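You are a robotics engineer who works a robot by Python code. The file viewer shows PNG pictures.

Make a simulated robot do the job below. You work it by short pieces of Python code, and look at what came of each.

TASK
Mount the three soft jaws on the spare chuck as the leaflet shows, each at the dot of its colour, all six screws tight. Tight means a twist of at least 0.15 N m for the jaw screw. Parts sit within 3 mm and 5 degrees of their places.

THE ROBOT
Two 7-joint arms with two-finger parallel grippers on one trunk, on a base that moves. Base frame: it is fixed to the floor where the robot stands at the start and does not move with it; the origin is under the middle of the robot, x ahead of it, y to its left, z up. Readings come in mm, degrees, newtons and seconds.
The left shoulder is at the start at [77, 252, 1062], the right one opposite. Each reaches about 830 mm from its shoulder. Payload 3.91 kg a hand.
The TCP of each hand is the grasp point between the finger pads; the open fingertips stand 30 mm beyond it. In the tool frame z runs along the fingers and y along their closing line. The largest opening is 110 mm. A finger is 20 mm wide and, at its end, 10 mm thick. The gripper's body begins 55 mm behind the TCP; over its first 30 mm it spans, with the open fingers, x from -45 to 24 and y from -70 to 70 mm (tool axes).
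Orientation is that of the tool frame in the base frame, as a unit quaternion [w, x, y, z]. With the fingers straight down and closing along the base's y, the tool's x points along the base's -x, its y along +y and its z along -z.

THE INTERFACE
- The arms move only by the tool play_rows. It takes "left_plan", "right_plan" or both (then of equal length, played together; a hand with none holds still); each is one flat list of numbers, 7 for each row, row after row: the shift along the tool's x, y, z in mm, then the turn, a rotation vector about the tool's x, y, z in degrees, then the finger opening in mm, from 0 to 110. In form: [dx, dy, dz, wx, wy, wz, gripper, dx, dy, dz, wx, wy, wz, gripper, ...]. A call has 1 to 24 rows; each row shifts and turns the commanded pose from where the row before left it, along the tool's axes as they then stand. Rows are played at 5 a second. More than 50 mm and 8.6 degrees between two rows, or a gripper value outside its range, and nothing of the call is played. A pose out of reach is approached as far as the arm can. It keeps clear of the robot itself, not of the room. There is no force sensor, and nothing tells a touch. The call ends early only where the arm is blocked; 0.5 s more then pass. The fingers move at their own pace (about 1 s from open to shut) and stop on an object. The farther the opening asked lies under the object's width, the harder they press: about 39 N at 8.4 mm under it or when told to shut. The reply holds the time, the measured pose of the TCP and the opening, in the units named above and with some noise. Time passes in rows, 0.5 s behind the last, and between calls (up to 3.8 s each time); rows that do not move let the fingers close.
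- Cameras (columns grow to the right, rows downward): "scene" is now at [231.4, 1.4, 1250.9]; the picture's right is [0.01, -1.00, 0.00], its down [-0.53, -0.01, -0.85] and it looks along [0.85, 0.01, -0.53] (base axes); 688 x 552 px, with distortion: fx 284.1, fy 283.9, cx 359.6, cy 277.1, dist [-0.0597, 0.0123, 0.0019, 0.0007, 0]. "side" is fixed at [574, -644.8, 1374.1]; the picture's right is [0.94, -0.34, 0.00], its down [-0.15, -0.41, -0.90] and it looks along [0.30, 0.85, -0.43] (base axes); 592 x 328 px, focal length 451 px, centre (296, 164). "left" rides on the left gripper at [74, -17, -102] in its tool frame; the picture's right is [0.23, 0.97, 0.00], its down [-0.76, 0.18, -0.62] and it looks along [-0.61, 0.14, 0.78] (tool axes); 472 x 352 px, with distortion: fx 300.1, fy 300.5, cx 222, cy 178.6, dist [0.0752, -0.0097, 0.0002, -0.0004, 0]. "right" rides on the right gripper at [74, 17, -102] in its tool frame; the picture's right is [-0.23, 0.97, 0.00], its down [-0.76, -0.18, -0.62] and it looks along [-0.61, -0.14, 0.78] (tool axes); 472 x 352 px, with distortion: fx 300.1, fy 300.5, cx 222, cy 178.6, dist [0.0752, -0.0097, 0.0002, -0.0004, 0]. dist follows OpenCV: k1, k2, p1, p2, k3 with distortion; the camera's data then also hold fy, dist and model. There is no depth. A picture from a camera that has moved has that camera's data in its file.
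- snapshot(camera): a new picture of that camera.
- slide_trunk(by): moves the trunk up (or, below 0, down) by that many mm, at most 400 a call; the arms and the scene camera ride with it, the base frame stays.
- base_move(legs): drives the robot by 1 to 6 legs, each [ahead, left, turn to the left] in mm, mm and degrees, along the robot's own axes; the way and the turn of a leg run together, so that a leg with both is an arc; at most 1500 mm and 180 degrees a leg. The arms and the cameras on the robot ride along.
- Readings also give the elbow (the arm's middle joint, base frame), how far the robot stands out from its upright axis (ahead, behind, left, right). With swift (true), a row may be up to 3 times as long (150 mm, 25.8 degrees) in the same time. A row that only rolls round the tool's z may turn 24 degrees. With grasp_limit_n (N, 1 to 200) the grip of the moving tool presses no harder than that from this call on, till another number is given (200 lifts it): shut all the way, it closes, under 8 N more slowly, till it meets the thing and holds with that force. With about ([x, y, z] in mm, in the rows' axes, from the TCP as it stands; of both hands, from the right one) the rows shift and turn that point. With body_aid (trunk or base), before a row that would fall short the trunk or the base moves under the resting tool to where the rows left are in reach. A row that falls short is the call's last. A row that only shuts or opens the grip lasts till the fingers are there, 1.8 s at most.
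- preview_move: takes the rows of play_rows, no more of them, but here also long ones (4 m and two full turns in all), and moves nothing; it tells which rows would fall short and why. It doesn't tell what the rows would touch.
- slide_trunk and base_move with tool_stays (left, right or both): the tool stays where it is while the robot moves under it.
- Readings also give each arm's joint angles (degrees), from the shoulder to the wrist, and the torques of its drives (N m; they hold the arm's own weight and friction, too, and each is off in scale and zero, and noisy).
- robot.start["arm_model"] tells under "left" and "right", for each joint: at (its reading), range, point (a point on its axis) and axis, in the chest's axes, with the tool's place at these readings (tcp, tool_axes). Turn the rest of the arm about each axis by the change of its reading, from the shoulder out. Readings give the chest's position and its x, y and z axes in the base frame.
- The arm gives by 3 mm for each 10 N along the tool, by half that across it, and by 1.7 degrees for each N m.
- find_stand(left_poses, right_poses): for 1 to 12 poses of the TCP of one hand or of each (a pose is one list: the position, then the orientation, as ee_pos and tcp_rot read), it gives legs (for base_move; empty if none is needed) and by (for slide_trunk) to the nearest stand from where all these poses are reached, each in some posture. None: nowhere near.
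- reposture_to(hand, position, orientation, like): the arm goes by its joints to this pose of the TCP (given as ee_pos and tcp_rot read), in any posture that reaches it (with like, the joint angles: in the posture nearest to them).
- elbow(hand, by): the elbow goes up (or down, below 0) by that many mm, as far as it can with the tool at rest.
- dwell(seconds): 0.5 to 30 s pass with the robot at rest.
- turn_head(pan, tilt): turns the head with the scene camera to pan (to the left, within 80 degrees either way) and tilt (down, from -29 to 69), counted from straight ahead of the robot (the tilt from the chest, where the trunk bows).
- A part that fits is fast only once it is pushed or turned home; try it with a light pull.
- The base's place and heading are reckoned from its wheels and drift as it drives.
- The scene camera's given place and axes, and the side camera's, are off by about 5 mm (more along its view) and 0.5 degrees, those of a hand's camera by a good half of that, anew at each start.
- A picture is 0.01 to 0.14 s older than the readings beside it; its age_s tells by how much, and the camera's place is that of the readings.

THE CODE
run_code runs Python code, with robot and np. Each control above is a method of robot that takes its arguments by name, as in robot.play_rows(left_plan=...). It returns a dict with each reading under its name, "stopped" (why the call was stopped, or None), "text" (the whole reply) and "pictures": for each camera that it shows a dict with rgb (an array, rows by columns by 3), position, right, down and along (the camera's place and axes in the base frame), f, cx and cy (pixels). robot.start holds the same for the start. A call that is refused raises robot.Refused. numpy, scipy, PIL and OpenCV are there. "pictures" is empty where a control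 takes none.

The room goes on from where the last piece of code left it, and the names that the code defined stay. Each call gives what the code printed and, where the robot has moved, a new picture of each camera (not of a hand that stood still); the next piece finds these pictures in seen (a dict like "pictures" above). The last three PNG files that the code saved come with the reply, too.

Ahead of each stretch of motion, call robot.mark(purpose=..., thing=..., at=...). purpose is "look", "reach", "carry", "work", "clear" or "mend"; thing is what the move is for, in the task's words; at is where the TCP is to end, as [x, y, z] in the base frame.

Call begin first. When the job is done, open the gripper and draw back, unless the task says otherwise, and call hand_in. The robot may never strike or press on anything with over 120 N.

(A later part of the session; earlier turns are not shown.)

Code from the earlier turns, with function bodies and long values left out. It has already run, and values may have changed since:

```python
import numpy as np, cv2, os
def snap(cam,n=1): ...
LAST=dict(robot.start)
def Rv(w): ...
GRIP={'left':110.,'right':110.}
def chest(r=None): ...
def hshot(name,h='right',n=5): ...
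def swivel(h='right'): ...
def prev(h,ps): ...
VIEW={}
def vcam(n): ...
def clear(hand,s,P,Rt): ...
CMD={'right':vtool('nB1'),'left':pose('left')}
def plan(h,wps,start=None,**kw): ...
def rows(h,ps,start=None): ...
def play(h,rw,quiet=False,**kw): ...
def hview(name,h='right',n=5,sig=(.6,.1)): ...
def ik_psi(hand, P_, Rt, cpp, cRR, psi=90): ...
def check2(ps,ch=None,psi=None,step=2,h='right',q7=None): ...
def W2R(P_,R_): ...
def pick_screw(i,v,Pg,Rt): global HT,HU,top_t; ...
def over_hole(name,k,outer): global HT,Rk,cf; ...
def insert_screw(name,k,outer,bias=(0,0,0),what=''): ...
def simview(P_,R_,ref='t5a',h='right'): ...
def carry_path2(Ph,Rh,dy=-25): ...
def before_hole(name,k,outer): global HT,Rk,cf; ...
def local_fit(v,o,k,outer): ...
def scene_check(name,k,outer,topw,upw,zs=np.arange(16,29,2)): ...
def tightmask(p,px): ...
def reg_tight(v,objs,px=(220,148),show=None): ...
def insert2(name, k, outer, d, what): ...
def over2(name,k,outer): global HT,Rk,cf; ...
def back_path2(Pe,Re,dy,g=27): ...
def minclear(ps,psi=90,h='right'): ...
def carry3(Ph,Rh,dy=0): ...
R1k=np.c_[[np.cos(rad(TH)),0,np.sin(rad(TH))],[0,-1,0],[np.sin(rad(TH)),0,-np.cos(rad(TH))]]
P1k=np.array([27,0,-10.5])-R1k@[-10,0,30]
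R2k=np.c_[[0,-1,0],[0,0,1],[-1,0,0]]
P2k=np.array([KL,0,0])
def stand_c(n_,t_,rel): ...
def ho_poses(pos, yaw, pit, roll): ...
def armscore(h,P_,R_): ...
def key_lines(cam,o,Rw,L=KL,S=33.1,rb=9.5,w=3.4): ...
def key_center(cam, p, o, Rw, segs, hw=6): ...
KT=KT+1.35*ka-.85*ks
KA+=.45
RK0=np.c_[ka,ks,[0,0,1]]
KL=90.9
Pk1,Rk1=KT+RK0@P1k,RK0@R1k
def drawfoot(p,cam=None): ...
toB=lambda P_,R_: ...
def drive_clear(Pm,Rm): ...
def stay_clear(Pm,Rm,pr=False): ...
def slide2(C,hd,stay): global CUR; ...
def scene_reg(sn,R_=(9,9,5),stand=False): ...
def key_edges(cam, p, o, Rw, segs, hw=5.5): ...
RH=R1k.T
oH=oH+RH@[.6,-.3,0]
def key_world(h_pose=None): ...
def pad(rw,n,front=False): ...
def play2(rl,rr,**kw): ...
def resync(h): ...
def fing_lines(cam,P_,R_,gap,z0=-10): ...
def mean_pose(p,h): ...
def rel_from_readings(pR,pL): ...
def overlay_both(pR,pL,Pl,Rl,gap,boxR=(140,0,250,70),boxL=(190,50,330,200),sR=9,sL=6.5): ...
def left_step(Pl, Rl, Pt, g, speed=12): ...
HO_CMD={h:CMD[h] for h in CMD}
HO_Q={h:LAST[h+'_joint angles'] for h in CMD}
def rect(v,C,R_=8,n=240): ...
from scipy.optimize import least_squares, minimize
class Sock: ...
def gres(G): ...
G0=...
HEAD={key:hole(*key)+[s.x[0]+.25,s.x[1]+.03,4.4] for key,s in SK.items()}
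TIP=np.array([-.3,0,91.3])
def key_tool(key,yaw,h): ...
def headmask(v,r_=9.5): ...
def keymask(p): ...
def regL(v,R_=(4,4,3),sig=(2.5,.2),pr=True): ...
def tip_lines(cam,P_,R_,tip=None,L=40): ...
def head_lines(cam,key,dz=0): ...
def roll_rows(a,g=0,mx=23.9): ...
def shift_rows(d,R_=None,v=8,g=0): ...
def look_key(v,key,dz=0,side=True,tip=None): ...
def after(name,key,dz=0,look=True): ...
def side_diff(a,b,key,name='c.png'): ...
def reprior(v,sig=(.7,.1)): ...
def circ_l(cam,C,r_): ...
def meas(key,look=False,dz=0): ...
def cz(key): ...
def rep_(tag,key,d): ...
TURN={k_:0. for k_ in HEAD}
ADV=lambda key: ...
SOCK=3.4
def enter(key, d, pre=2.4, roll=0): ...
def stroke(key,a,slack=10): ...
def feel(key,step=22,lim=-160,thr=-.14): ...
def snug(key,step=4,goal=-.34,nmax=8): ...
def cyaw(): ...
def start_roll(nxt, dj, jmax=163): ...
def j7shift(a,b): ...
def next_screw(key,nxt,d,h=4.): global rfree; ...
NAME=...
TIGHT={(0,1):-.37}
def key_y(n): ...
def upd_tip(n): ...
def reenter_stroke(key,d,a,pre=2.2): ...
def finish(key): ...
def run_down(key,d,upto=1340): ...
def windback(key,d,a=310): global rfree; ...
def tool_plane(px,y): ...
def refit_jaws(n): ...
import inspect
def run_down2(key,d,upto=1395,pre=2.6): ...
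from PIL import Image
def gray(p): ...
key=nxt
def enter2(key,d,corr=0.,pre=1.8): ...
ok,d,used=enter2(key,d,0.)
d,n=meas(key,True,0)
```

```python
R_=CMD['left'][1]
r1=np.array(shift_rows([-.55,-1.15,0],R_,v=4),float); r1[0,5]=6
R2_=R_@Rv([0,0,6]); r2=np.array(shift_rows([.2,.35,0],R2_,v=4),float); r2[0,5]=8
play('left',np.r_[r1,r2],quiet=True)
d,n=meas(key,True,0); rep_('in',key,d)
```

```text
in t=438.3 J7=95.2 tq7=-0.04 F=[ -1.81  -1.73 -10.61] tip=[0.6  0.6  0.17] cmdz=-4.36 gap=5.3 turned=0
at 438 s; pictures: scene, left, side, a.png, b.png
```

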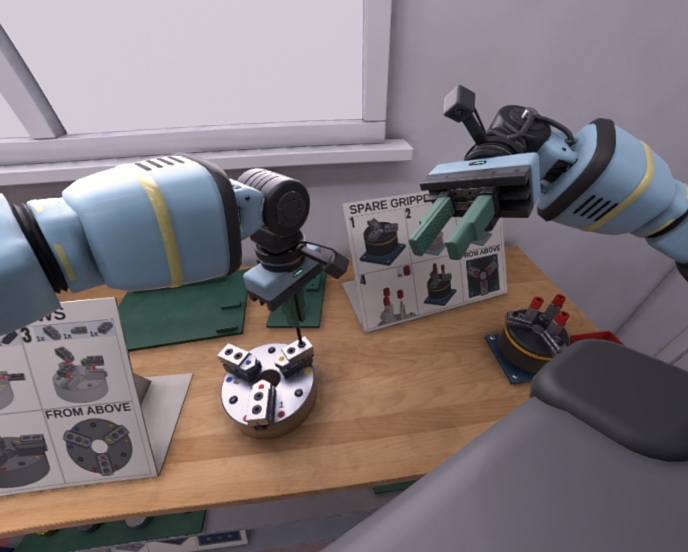

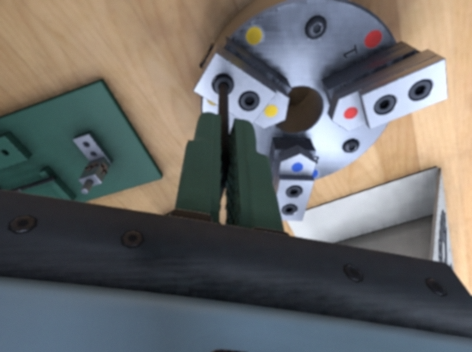

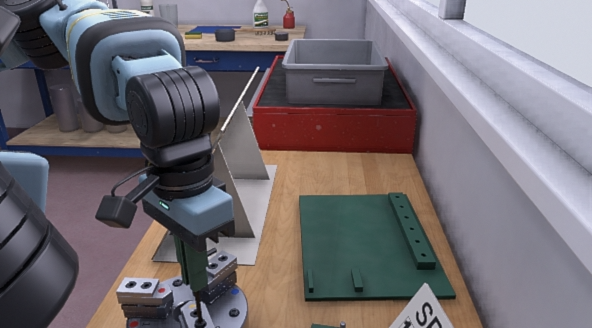

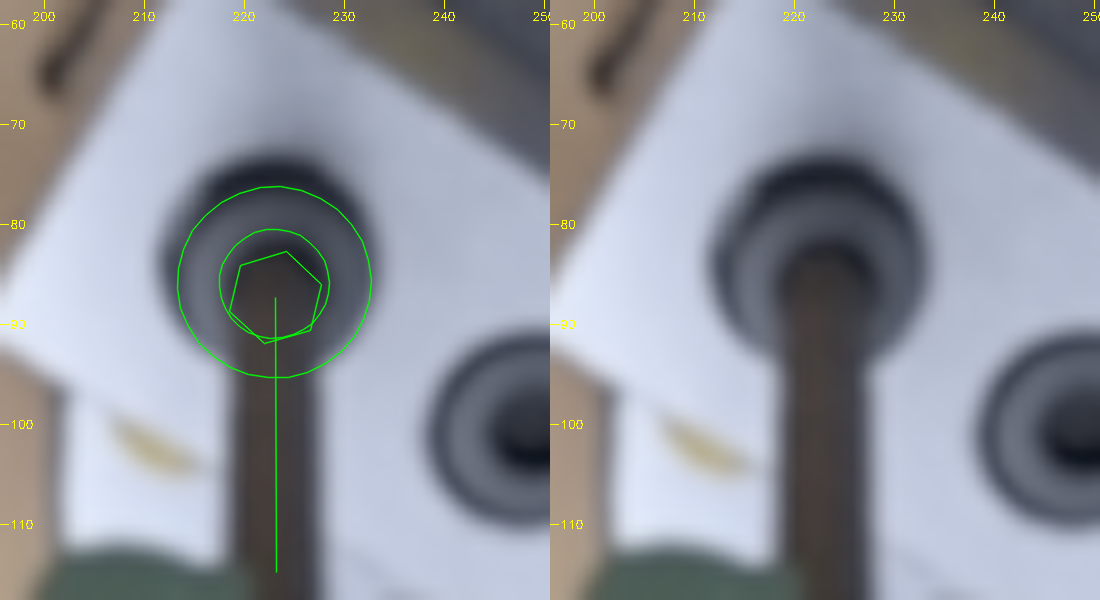

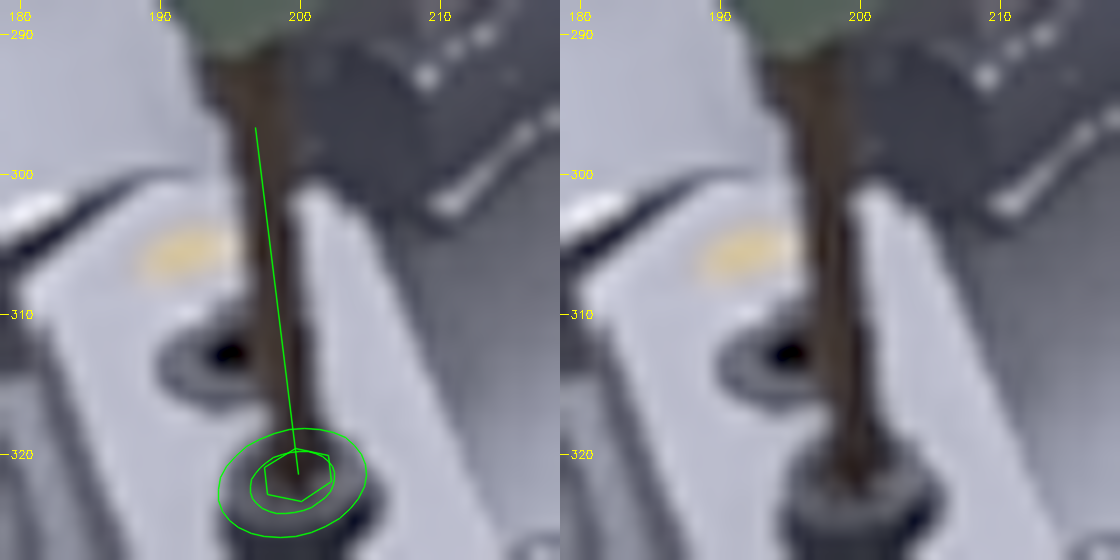

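```python
robot.mark(purpose='mend',thing='hex key into the socket of the '+NAME[key],at=[float(x) for x in W2R(*key_tool(key,0,15))[0]])
play('left',np.r_[shift_rows([0,0,8],v=8),shift_rows([0,0,17.5-8-cz(key)],v=8),roll_rows(-60)],quiet=True); rfree=LAST
d,n=meas(key,True,0); rep_('back',key,d); print(cyaw())
p=hshot('tmpq','left',16); m=np.zeros(p['rgb'].shape[:2],bool); m[82:,216:231]=True
for Rm in (4.6,5.0,5.3):
    q=dict(p); q['mask']=m; q['usemask']=True
    s_=Sock(q,vcam(n),HEAD[key],Rm=Rm); print(Rm,s_.fit(G0,(0,0)))
print([(th,round(float(np.sqrt(np.mean(s_.res(s_.x[0],s_.x[1],th,G0)**2))),4)) for th in range(0,60,5)])
print(upd_tip(n)-HEAD[key],TIP)
```

```text
back t=439.9 J7=153.5 tq7=0.01 F=[0. 0. 0.] tip=[-1.1  -0.7  16.57] cmdz=17.50 gap=5.3 turned=0
85.70000000000152
4.6 (array([-0.24,  0.62, 10.11]), np.float64(0.028582858368128874))
5.0 (array([-0.17,  0.56, 56.95]), np.float64(0.027469785144151743))
5.3 (array([ 0.14,  0.01, 24.13]), np.float64(0.030005592418499483))
[(0, 0.0333), (5, 0.0332), (10, 0.0323), (15, 0.032), (20, 0.0309), (25, 0.0306), (30, 0.0315), (35, 0.0322), (40, 0.0329), (45, 0.0341), (50, 0.0339), (55, 0.0335)]
[-1.1  -0.7  16.57] [-0.3   0.41 91.3 ]
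at 440 s; pictures: scene, left, side, a.png, b.png
```

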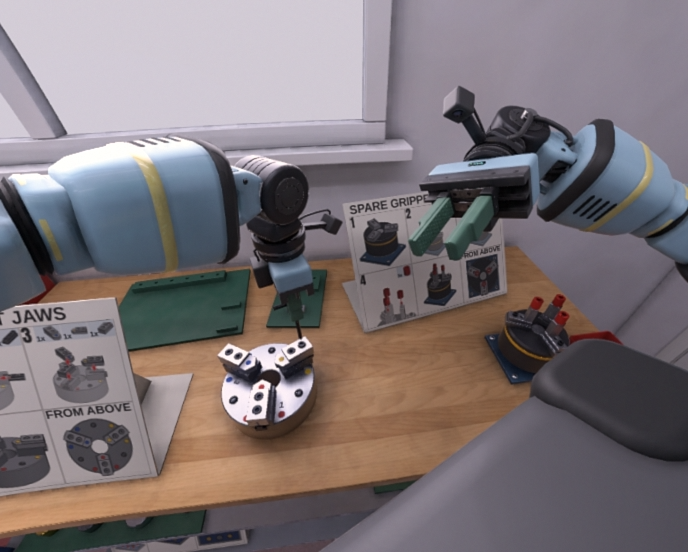

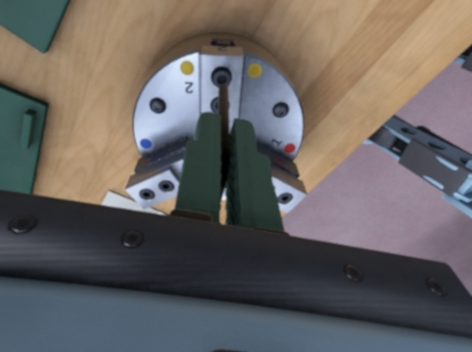

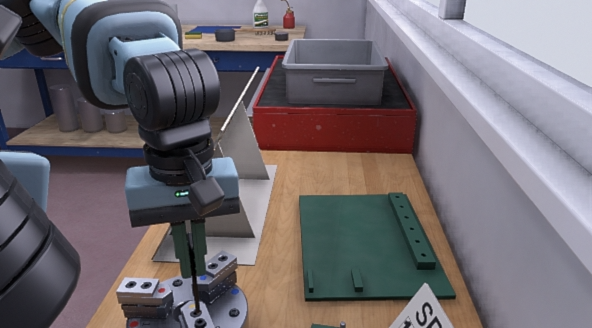

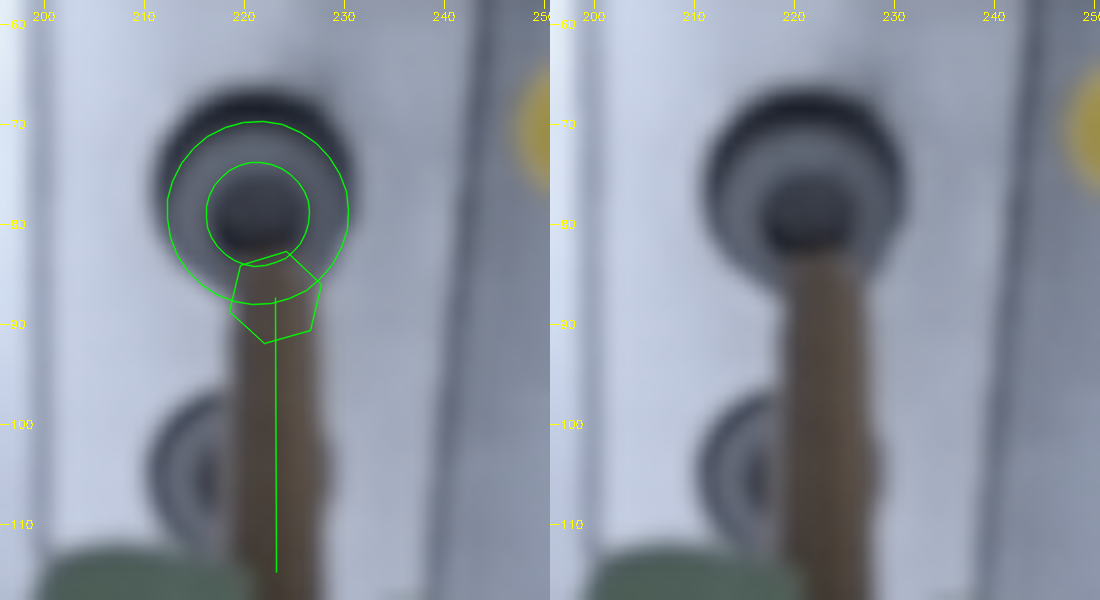

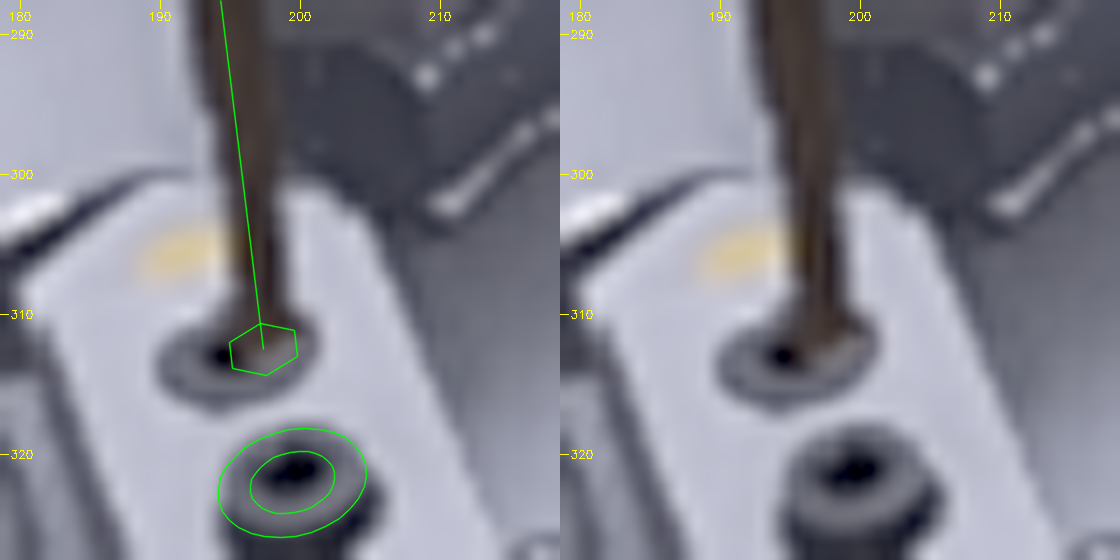

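```python
p=hshot('tmpq','left',32)
g=p['f32'][66:92,208:234].mean(2); g=np.clip((g-18)/(62-18),0,1)*255
A=np.asarray(Image.fromarray(g.astype(np.uint8)).resize((26*20,26*20),Image.BICUBIC))
ims=[A]
m=np.zeros(p['rgb'].shape[:2],bool); m[82:,219:229]=True; m[83:,218:230]=True
q=dict(p); q['mask']=m; q['usemask']=True
for Rm in (4.6,5.2):
    s_=Sock(q,vcam(n),HEAD[key],Rm=Rm); s_.c0=np.array([-.1,.4]); out=[]
    for th in range(0,60,6):
        o=least_squares(lambda x:s_.res(x[0],x[1],th,G0),[-.1,.4],method='lm',jac=lambda x:np.stack([(s_.res(*(x+e),th,G0)-s_.res(*(x-e),th,G0))/.1 for e in np.eye(2)*.05],1))
        out.append((th,round(float(np.sqrt(np.mean(o.fun**2))),4),tuple(np.round(o.x,2))))
    for o in out: print(Rm,o[0],o[1],[float(v) for v in o[2]])
for th in (56,34):
    im=s_.res(-.1,.45,th,G0,ret=True); full=np.zeros((352,472)); full[s_.y0:s_.y0+s_.n,s_.x0:s_.x0+s_.n]=im
    g=np.clip((full[66:92,208:234]-18)/(62-18),0,1)*255
    ims.append(np.asarray(Image.fromarray(g.astype(np.uint8)).resize((26*20,26*20),Image.BICUBIC)))
Image.fromarray(np.hstack(ims)).save('a.png')
sd=snap('side',32)
ims=[]
for s in [VIEW['u57']['side'],VIEW['u66']['side'],VIEW['u75']['side'],sd]:
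    g=gray(s)[316:328,193:207]; g=g/np.median(g[3:9,3:10]); g=np.clip(g/1.7,0,1)*255
    ims.append(np.asarray(Image.fromarray(g.astype(np.uint8)).resize((14*26,12*26),Image.BICUBIC)))
Image.fromarray(np.hstack(ims)).save('b.png')
```

```text
4.6 0 0.0296 [-0.23, 0.44]
4.6 6 0.0297 [-0.19, 0.49]
4.6 12 0.0299 [-0.25, 0.61]
4.6 18 0.032 [-0.28, 0.62]
4.6 24 0.0338 [-0.3, 0.55]
4.6 30 0.0337 [-0.26, 0.5]
4.6 36 0.0327 [-0.25, 0.47]
4.6 42 0.0316 [-0.23, 0.44]
4.6 48 0.031 [-0.22, 0.39]
4.6 54 0.0299 [-0.23, 0.44]
5.2 0 0.029 [-0.18, 0.57]
5.2 6 0.029 [-0.13, 0.55]
5.2 12 0.0296 [-0.19, 0.56]
5.2 18 0.0307 [-0.19, 0.58]
5.2 24 0.0315 [-0.19, 0.54]
5.2 30 0.0314 [-0.19, 0.51]
5.2 36 0.0308 [-0.1, 0.53]
5.2 42 0.0302 [-0.17, 0.48]
5.2 48 0.0299 [-0.16, 0.5]
5.2 54 0.0294 [-0.18, 0.52]
at 440 s; pictures: a.png, b.png
```

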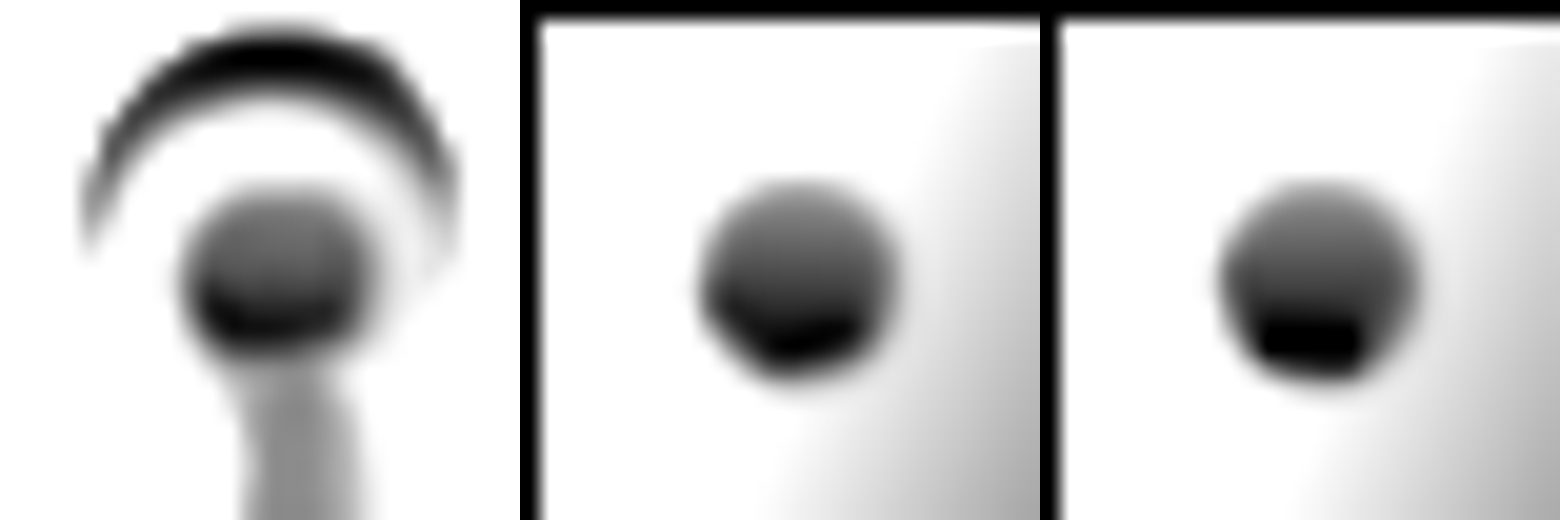

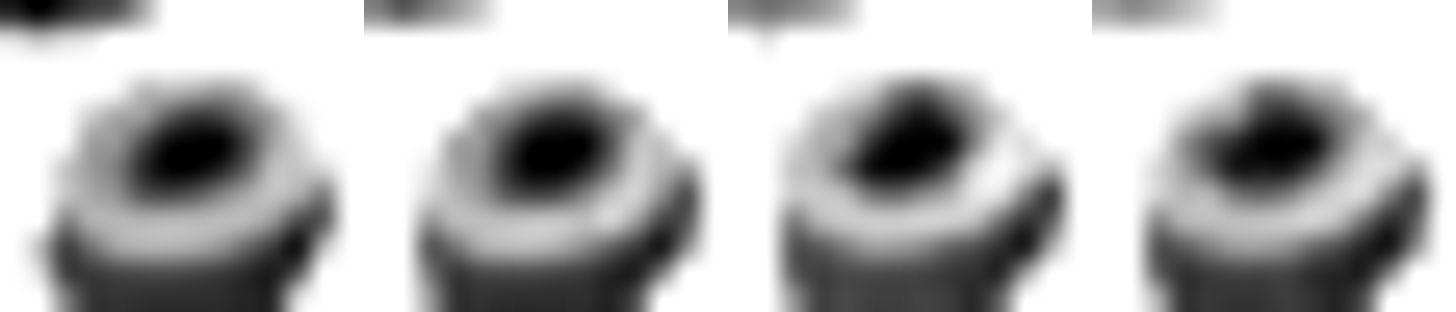

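```python
HEAD[key][:2]+=[-.18,.5]; TURN[key]=34.
d=upd_tip(n)-HEAD[key]
rw=np.array(shift_rows([-d[0]-.2,-d[1]+.2,1.4-d[2]],v=5.5),float); rw[0,5]=-3.5; rw[1:,:3]=rw[1:,:3]@Rv([0,0,-3.5])
play('left',rw,quiet=True); rfree=LAST; d,n=meas(key,True,0); d=upd_tip(n)-HEAD[key]; rep_('over',key,d); print(cyaw())
```

```text
over t=441.0 J7=157.3 tq7=-0.05 F=[0. 0. 0.] tip=[0.27 0.73 1.5 ] cmdz=2.33 gap=5.3 turned=34
89.20000000000154
at 441 s; pictures: scene, left, side, a.png, b.png
```

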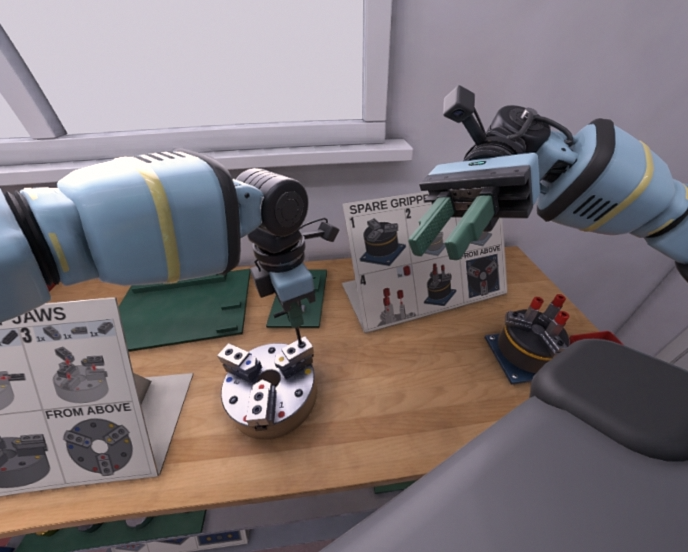

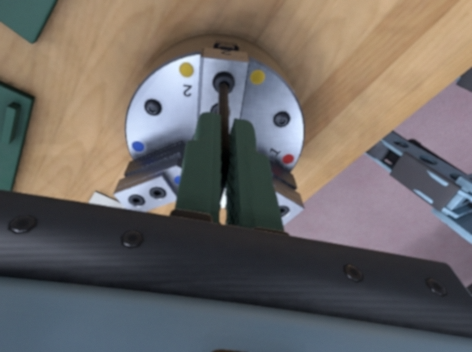

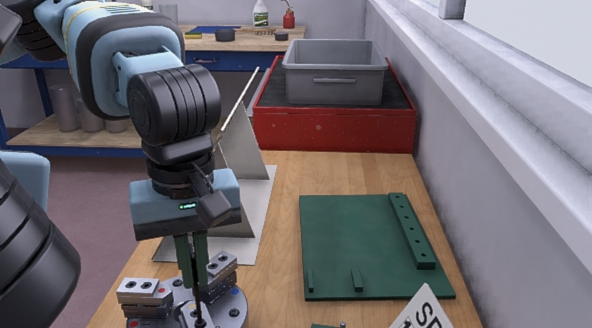

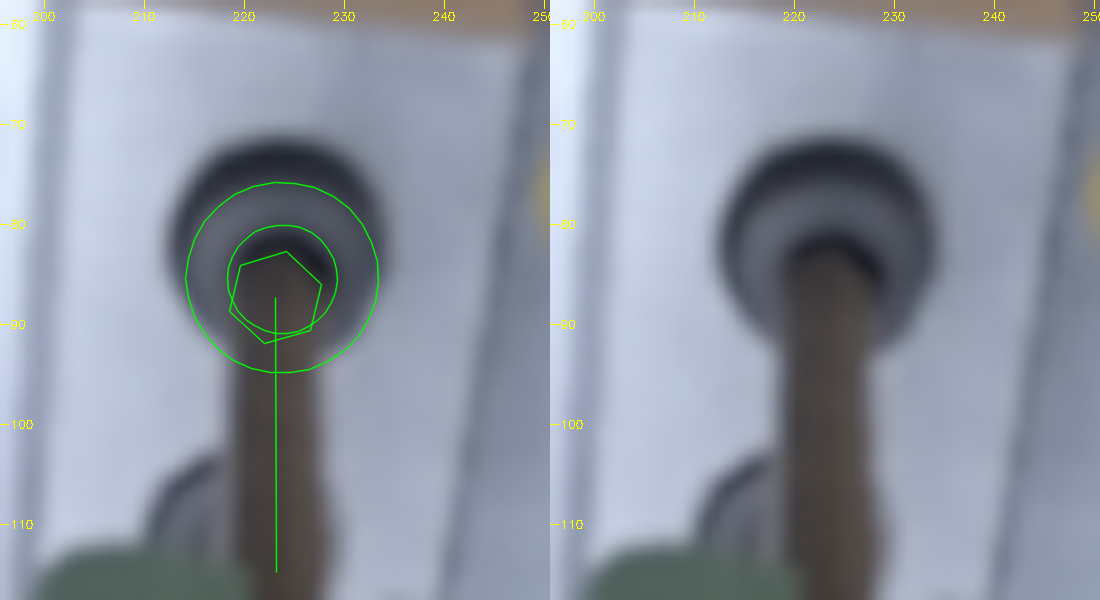

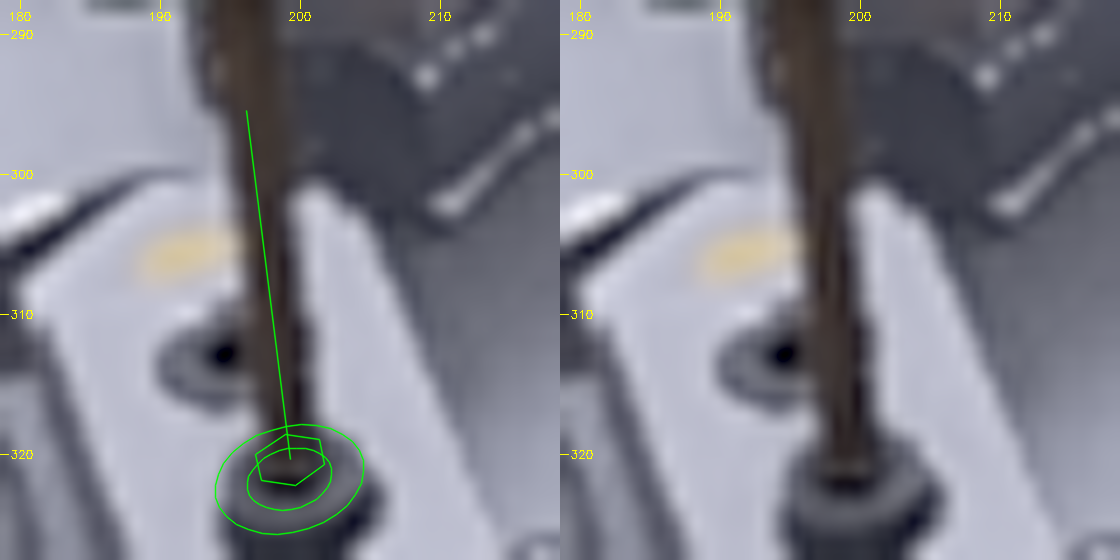

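```python
robot.mark(purpose='work',thing='tighten the '+NAME[key],at=[float(x) for x in W2R(*key_tool(key,0,-8.4))[0]])
play('left',shift_rows([-d[0]-.05,-d[1]-.05,-.7],v=4),quiet=True); d,n=meas(key); rep_('over',key,d)
if np.hypot(*d[:2])>.45:
    play('left',shift_rows([-d[0],-d[1],0],v=4),quiet=True); d,n=meas(key); rep_('over',key,d)
if np.hypot(*d[:2])<.5:
    ok,d,used=enter2(key,d,0.,pre=1.8); print(ok,used)
d,n=meas(key,True,0)
```

```text
over t=441.4 J7=157.3 tq7=0.03 F=[ 0.01 -0.25 -0.2 ] tip=[-0.3  -0.49  1.53] cmdz=1.63 gap=5.3 turned=34
over t=441.9 J7=157.3 tq7=-0.04 F=[-0.68  1.89 -0.05] tip=[ 0.1  -0.04  0.93] cmdz=1.63 gap=5.3 turned=34
in t=442.5 J7=157.4 tq7=-0.04 F=[ 0.35  2.62 -2.15] tip=[ 0.01 -0.76 -4.14] cmdz=-4.51 gap=5.3 turned=34
True 0
at 442 s; pictures: scene, left, side, a.png, b.png
```

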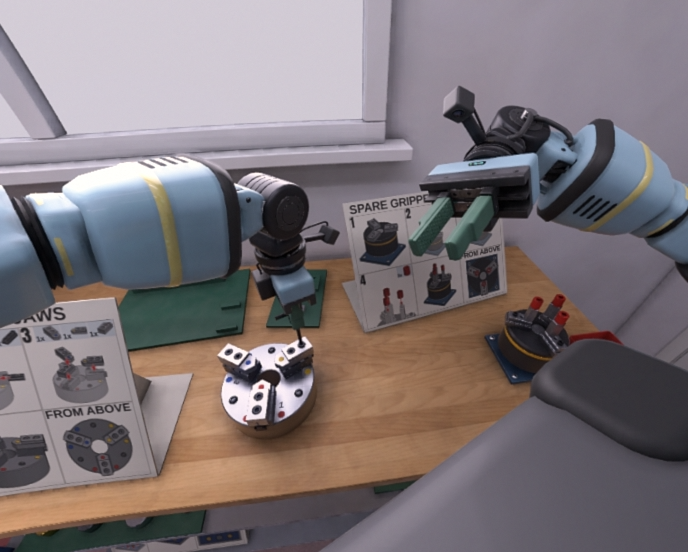

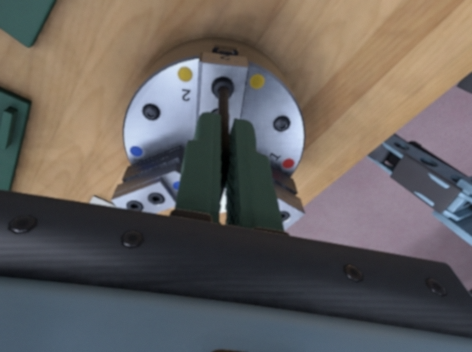

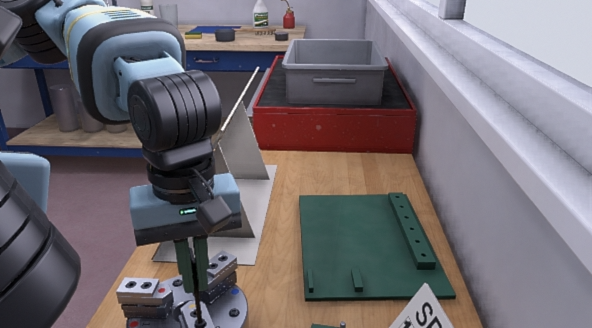

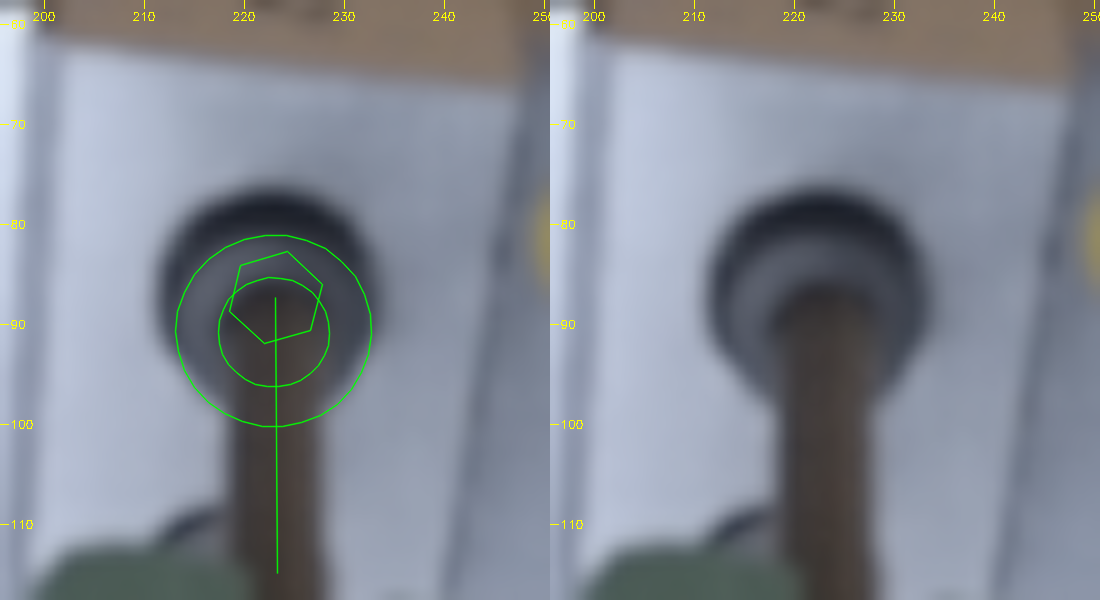

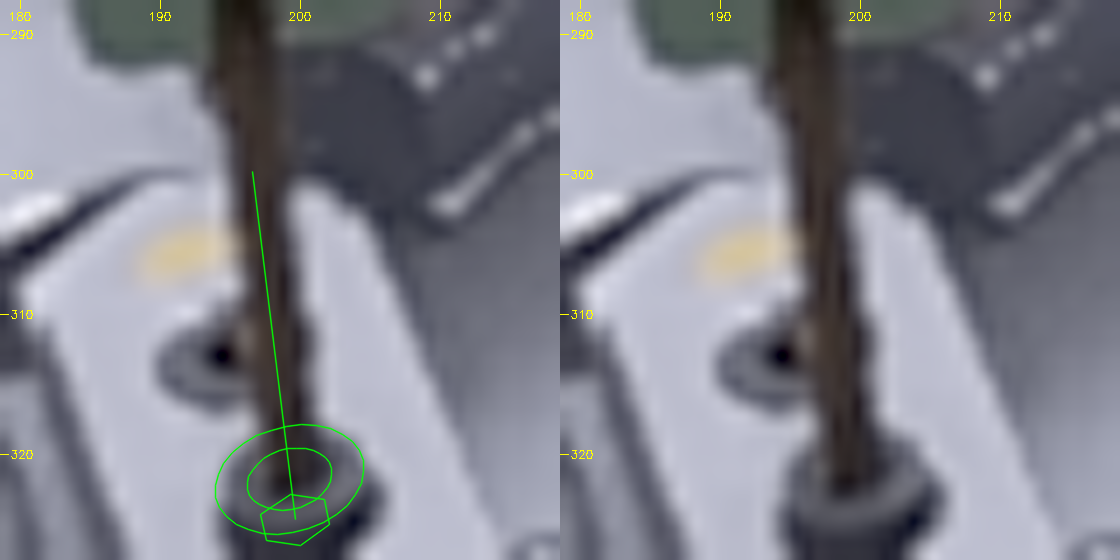

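```python
HEAD[key][1]-=.45
def cycle(key,d,upto):
    d=windback(key,d,a=307)
    for i in range(2):
        if np.hypot(*d[:2])>.5:
            dz=-max(0,d[2]+ADV(key)-1.3)
            play('left',shift_rows([-d[0]*.8,-d[1]*.8,dz],v=4),quiet=True); d,n=meas(key); rep_('over',key,d)
    if np.hypot(*d[:2])>.7 or d[2]+ADV(key)<.3: return False,d
    ok,d,used=enter2(key,d,0.,pre=1.8)
    if not ok: return False,d
    TURN[key]+=used
    d=stroke(key,min(307-used,upto-TURN[key]+7),slack=7); return True,d
d=stroke(key,317,slack=7); ok=True
while ok and TURN[key]<1370:
    ok,d=cycle(key,d,1372)
    if LAST['left_joint torques'][6]<-.12: print('torque'); ok=False
if ok:
    ok=finish(key); print('finish',ok)
d,n=meas(key,True,-ADV(key)); rep_('now',key,d)
```

```text
turn t=445.8 J7=-155.2 tq7=-0.04 F=[-5.61  1.32  3.54] tip=[ 0.5  -0.3  -4.95] cmdz=-4.51 gap=5.3 turned=344
back t=449.3 J7=147.9 tq7=-0.04 F=[0. 0. 0.] tip=[ 0.3   1.14 -0.  ] cmdz=2.21 gap=5.3 turned=344
over t=449.7 J7=147.8 tq7=-0.04 F=[0.09 0.38 0.66] tip=[-0.42  0.01  0.64] cmdz=2.21 gap=5.3 turned=344
in t=450.7 J7=147.9 tq7=0.0 F=[ 0.09  0.79 -1.49] tip=[-0.27  0.13 -6.18] cmdz=-4.72 gap=5.3 turned=344
turn t=453.8 J7=-155.6 tq7=-0.04 F=[-6.1  -0.29  0.58] tip=[ 0.28 -0.44 -4.49] cmdz=-4.72 gap=5.3 turned=644
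back t=457.3 J7=147.7 tq7=-0.02 F=[0. 0. 0.] tip=[-0.44 -0.08 -0.5 ] cmdz=1.17 gap=5.3 turned=644
in t=458.3 J7=147.7 tq7=0.0 F=[-1.14  0.73  0.35] tip=[-0.36  0.15 -7.19] cmdz=-5.67 gap=5.3 turned=644
turn t=461.2 J7=-155.6 tq7=-0.04 F=[-5.71 -1.84  2.98] tip=[ 0.33 -0.35 -6.51] cmdz=-5.67 gap=5.3 turned=944
back t=464.7 J7=147.8 tq7=-0.03 F=[0. 0. 0.] tip=[-0.61 -0.47 -1.24] cmdz=0.13 gap=5.3 turned=944
over t=465.2 J7=147.5 tq7=-0.02 F=[ 0.08 -1.11 -0.04] tip=[-0.01  0.54 -2.29] cmdz=-0.51 gap=5.3 turned=944
over t=465.5 J7=147.5 tq7=-0.01 F=[-0.57 -0.94  0.52] tip=[ 0.09  0.59 -2.31] cmdz=-0.51 gap=5.3 turned=944
in t=466.2 J7=147.7 tq7=0.03 F=[-0.18 -0.84 -1.26] tip=[-0.33  0.22 -7.84] cmdz=-6.57 gap=5.3 turned=944
turn t=469.3 J7=-155.9 tq7=-0.04 F=[-3.95 -2.83  4.18] tip=[ 0.33 -0.31 -7.35] cmdz=-6.57 gap=5.3 turned=1244
back t=472.7 J7=148.0 tq7=0.02 F=[0. 0. 0.] tip=[ 0.68  0.36 -2.12] cmdz=-0.92 gap=5.3 turned=1244
over t=473.0 J7=148.0 tq7=0.01 F=[ 0.66 -0.45 -0.93] tip=[ 0.08 -0.55 -3.18] cmdz=-1.71 gap=5.3 turned=1244
over t=473.4 J7=148.2 tq7=0.0 F=[-0.38  1.14  0.47] tip=[-0.64 -0.13 -3.38] cmdz=-1.71 gap=5.3 turned=1244
in t=474.2 J7=147.8 tq7=0.05 F=[-0.   -0.65 -1.99] tip=[-0.36  0.32 -9.02] cmdz=-7.75 gap=5.3 turned=1244
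turn t=475.7 J7=15.8 tq7=0.05 F=[-2.07 -0.62  0.85] tip=[ 0.38  0.81 -8.36] cmdz=-7.75 gap=5.3 turned=1372
  step turned=1394 J7=-6.2 tq7=0.01 gap=5.3
  step turned=1416 J7=-27.9 tq7=0.0 gap=5.3
  step turned=1438 J7=-49.5 tq7=-0.1 gap=5.3
  step turned=1460 J7=-71.1 tq7=-0.39 gap=5.4
finish True
now t=479.0 J7=-71.1 tq7=-0.39 F=[-7.26 -2.29  2.11] tip=[-0.1  -0.03 -9.34] cmdz=-7.75 gap=5.4 turned=1460
at 479 s; pictures: scene, left, side, a.png, b.png
```

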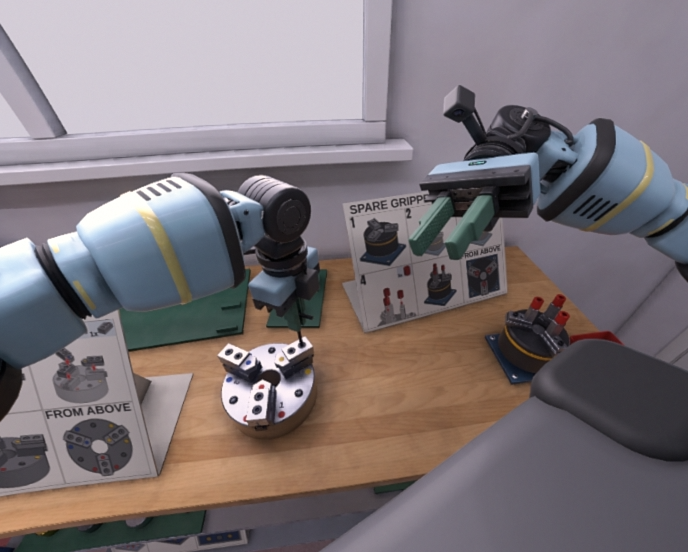

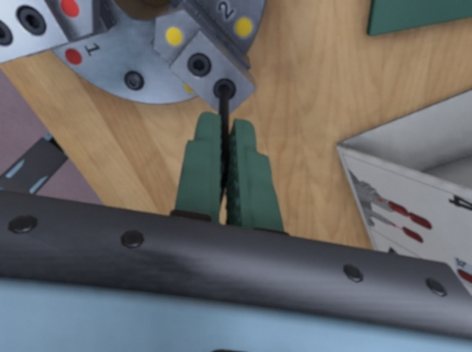

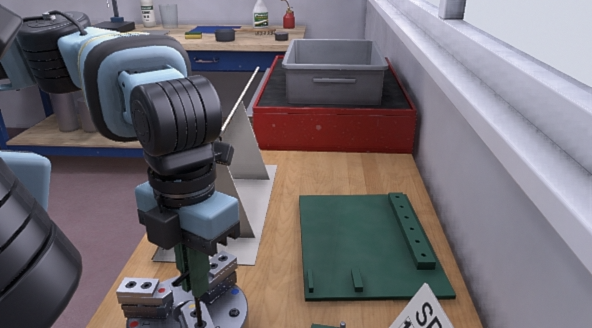

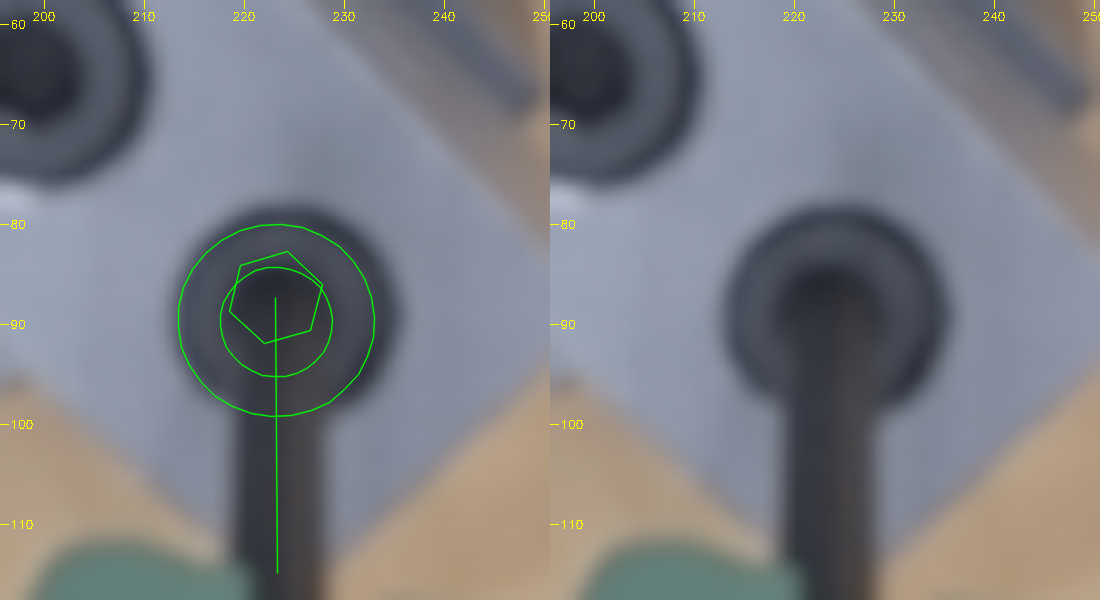

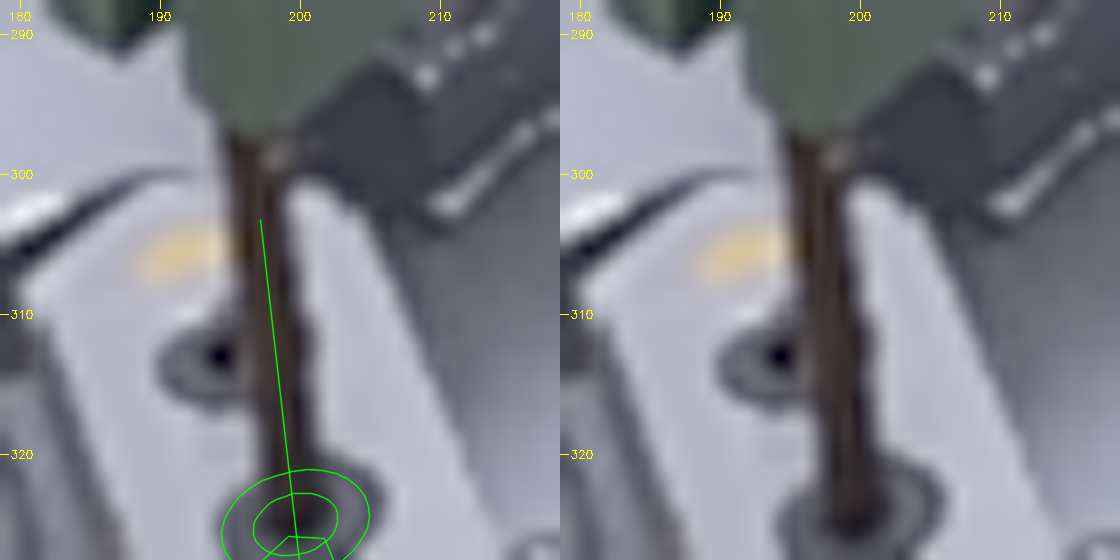

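```python
TIGHT[(1,1)]=-.39
np.set_printoptions(precision=3,suppress=True,linewidth=160)
print('HO_CMD',HO_CMD); print('HO_Q',HO_Q); print('CMD',CMD); print(GRIP)
print('P1k',P1k,R1k,'\nP2k',P2k,R2k,'\noH',oH,RH,KL,'\nKT',KT,KA,RK0,'\nPk1',Pk1,Rk1)
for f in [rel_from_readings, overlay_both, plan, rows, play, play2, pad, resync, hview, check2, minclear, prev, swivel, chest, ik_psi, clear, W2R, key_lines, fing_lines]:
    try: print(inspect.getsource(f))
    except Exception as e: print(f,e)
print({k:LAST[k] for k in LAST if k not in('pictures','text')})
```

```text
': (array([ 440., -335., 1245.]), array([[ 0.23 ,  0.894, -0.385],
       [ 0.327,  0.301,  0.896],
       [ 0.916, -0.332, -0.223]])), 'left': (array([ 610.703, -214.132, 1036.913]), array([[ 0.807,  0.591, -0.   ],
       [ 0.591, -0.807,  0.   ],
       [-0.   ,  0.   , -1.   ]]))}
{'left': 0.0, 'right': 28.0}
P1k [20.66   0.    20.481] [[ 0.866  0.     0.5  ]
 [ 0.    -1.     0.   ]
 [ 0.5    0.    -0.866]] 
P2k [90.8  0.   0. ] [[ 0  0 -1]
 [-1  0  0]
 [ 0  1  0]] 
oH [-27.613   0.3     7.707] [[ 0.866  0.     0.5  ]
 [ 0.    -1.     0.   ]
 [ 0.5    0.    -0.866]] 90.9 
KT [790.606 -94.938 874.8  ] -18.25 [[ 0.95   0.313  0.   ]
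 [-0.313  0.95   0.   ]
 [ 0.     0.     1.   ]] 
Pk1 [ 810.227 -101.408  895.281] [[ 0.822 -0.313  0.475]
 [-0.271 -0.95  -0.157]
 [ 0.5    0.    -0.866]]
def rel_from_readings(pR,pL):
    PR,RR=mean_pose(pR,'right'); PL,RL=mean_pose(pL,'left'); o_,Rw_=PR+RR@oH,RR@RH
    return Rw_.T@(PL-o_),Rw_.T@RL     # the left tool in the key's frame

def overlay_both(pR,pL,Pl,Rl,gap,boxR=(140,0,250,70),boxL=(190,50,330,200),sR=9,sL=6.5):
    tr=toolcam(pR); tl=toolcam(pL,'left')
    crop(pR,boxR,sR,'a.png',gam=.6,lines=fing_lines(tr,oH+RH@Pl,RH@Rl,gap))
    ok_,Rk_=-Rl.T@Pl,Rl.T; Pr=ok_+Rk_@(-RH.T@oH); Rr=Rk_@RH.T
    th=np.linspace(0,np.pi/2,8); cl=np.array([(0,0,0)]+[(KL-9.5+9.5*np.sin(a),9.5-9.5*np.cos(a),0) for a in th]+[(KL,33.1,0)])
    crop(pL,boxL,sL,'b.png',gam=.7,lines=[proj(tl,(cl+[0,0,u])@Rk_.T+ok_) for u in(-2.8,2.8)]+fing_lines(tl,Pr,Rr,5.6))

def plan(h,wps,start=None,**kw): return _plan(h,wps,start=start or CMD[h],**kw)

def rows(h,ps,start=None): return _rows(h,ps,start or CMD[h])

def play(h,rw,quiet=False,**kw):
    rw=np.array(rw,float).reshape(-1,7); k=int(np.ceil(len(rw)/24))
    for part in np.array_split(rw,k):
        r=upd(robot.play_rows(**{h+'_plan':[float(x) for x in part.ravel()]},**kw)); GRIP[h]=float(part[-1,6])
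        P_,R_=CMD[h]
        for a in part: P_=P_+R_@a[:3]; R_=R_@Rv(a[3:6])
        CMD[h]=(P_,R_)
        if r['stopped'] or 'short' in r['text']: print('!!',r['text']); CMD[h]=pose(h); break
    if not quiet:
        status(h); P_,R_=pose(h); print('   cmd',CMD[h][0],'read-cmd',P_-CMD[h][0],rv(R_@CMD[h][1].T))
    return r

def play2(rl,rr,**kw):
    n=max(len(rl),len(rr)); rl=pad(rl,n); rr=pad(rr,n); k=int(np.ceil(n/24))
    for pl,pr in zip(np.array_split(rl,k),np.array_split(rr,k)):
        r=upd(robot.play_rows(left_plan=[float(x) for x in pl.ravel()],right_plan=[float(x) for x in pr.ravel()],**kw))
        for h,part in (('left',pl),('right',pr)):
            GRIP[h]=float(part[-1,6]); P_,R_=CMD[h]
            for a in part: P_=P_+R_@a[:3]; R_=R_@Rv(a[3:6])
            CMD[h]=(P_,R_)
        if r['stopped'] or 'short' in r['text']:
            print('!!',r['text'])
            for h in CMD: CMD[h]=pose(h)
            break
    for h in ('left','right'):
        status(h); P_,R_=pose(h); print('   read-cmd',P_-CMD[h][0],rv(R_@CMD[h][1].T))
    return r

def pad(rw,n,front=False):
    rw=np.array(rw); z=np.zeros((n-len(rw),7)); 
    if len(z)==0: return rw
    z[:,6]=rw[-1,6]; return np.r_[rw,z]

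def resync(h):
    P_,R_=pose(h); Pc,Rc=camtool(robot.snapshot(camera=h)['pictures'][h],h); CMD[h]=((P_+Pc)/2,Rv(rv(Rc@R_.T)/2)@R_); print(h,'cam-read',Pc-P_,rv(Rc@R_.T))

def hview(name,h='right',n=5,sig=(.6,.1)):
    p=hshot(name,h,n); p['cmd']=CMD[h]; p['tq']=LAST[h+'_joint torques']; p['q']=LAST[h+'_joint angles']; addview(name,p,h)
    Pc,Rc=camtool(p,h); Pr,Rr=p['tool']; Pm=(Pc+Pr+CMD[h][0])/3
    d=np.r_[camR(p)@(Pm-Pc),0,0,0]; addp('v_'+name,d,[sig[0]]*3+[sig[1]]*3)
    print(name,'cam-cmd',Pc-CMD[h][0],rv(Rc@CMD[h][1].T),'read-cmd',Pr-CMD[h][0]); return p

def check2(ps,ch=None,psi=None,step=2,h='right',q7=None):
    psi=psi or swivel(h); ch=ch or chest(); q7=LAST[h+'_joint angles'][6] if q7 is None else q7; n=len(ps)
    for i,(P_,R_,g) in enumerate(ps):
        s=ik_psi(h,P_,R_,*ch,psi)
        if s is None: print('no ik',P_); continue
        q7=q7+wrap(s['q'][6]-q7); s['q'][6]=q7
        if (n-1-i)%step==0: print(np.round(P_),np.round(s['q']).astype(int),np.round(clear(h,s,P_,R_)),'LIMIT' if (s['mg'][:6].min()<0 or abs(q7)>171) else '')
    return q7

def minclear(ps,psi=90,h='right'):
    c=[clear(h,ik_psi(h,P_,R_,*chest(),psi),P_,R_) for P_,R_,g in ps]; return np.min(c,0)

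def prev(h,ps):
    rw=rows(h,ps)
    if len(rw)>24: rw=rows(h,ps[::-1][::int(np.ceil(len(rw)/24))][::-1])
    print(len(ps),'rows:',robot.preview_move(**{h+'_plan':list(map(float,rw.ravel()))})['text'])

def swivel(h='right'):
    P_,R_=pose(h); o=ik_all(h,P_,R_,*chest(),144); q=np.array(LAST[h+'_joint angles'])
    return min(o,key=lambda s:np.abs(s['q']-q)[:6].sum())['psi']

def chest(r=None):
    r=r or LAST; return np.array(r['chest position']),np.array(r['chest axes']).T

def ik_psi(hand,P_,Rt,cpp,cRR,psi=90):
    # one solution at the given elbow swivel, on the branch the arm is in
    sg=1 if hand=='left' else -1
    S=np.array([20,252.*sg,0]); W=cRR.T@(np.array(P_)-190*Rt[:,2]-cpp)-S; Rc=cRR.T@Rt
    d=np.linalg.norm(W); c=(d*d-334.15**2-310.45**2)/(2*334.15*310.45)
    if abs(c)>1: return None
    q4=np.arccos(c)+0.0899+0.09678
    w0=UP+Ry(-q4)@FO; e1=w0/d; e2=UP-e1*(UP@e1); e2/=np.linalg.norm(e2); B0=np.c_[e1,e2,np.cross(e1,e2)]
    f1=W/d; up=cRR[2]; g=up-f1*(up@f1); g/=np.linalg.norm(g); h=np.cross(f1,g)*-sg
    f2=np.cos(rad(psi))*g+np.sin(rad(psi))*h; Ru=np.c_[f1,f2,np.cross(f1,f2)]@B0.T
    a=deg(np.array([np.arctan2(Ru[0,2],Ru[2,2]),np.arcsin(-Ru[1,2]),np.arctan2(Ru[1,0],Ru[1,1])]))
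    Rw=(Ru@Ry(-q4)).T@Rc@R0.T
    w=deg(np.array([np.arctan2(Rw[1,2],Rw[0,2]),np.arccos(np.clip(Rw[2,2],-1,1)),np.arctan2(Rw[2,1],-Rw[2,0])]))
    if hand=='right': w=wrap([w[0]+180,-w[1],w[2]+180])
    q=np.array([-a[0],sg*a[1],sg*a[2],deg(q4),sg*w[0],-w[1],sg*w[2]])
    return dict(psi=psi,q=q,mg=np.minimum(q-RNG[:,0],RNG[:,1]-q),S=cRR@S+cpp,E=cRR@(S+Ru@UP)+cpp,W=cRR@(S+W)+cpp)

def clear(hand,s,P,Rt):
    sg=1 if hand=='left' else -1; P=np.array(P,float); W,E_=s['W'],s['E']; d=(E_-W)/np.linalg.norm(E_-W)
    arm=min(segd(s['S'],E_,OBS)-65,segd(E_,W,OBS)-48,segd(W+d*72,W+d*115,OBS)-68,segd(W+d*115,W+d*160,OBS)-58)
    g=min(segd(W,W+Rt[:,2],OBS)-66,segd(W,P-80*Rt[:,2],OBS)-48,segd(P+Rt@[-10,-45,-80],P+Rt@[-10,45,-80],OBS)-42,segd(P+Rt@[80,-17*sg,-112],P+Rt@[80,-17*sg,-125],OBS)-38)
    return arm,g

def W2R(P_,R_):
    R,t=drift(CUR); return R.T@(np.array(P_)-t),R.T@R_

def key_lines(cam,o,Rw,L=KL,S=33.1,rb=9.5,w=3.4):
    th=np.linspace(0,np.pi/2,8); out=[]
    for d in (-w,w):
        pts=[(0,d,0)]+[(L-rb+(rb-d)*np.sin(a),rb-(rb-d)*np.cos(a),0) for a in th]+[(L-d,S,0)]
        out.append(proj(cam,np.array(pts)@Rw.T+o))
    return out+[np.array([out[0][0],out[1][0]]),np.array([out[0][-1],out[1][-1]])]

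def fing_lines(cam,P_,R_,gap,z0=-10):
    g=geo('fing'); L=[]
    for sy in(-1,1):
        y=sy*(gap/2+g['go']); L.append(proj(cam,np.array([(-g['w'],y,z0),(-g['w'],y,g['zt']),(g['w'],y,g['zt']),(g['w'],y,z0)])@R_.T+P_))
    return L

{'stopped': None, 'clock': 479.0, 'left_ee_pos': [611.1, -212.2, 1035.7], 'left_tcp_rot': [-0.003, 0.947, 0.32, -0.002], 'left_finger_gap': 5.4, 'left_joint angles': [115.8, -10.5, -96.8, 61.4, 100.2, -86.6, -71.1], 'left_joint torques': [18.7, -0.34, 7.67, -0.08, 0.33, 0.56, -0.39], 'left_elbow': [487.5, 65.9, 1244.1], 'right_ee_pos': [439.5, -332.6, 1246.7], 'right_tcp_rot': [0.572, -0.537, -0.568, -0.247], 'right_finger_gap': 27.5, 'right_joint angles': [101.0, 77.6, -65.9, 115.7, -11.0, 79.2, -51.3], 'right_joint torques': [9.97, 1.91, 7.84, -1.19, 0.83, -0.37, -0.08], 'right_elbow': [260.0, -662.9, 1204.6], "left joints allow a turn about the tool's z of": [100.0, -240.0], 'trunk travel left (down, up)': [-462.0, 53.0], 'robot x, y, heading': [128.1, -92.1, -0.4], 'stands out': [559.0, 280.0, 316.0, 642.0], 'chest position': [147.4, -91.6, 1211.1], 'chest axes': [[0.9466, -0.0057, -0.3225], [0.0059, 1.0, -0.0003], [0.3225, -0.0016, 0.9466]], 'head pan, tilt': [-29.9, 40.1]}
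at 479 s; pictures: none, as the robot has not moved
```

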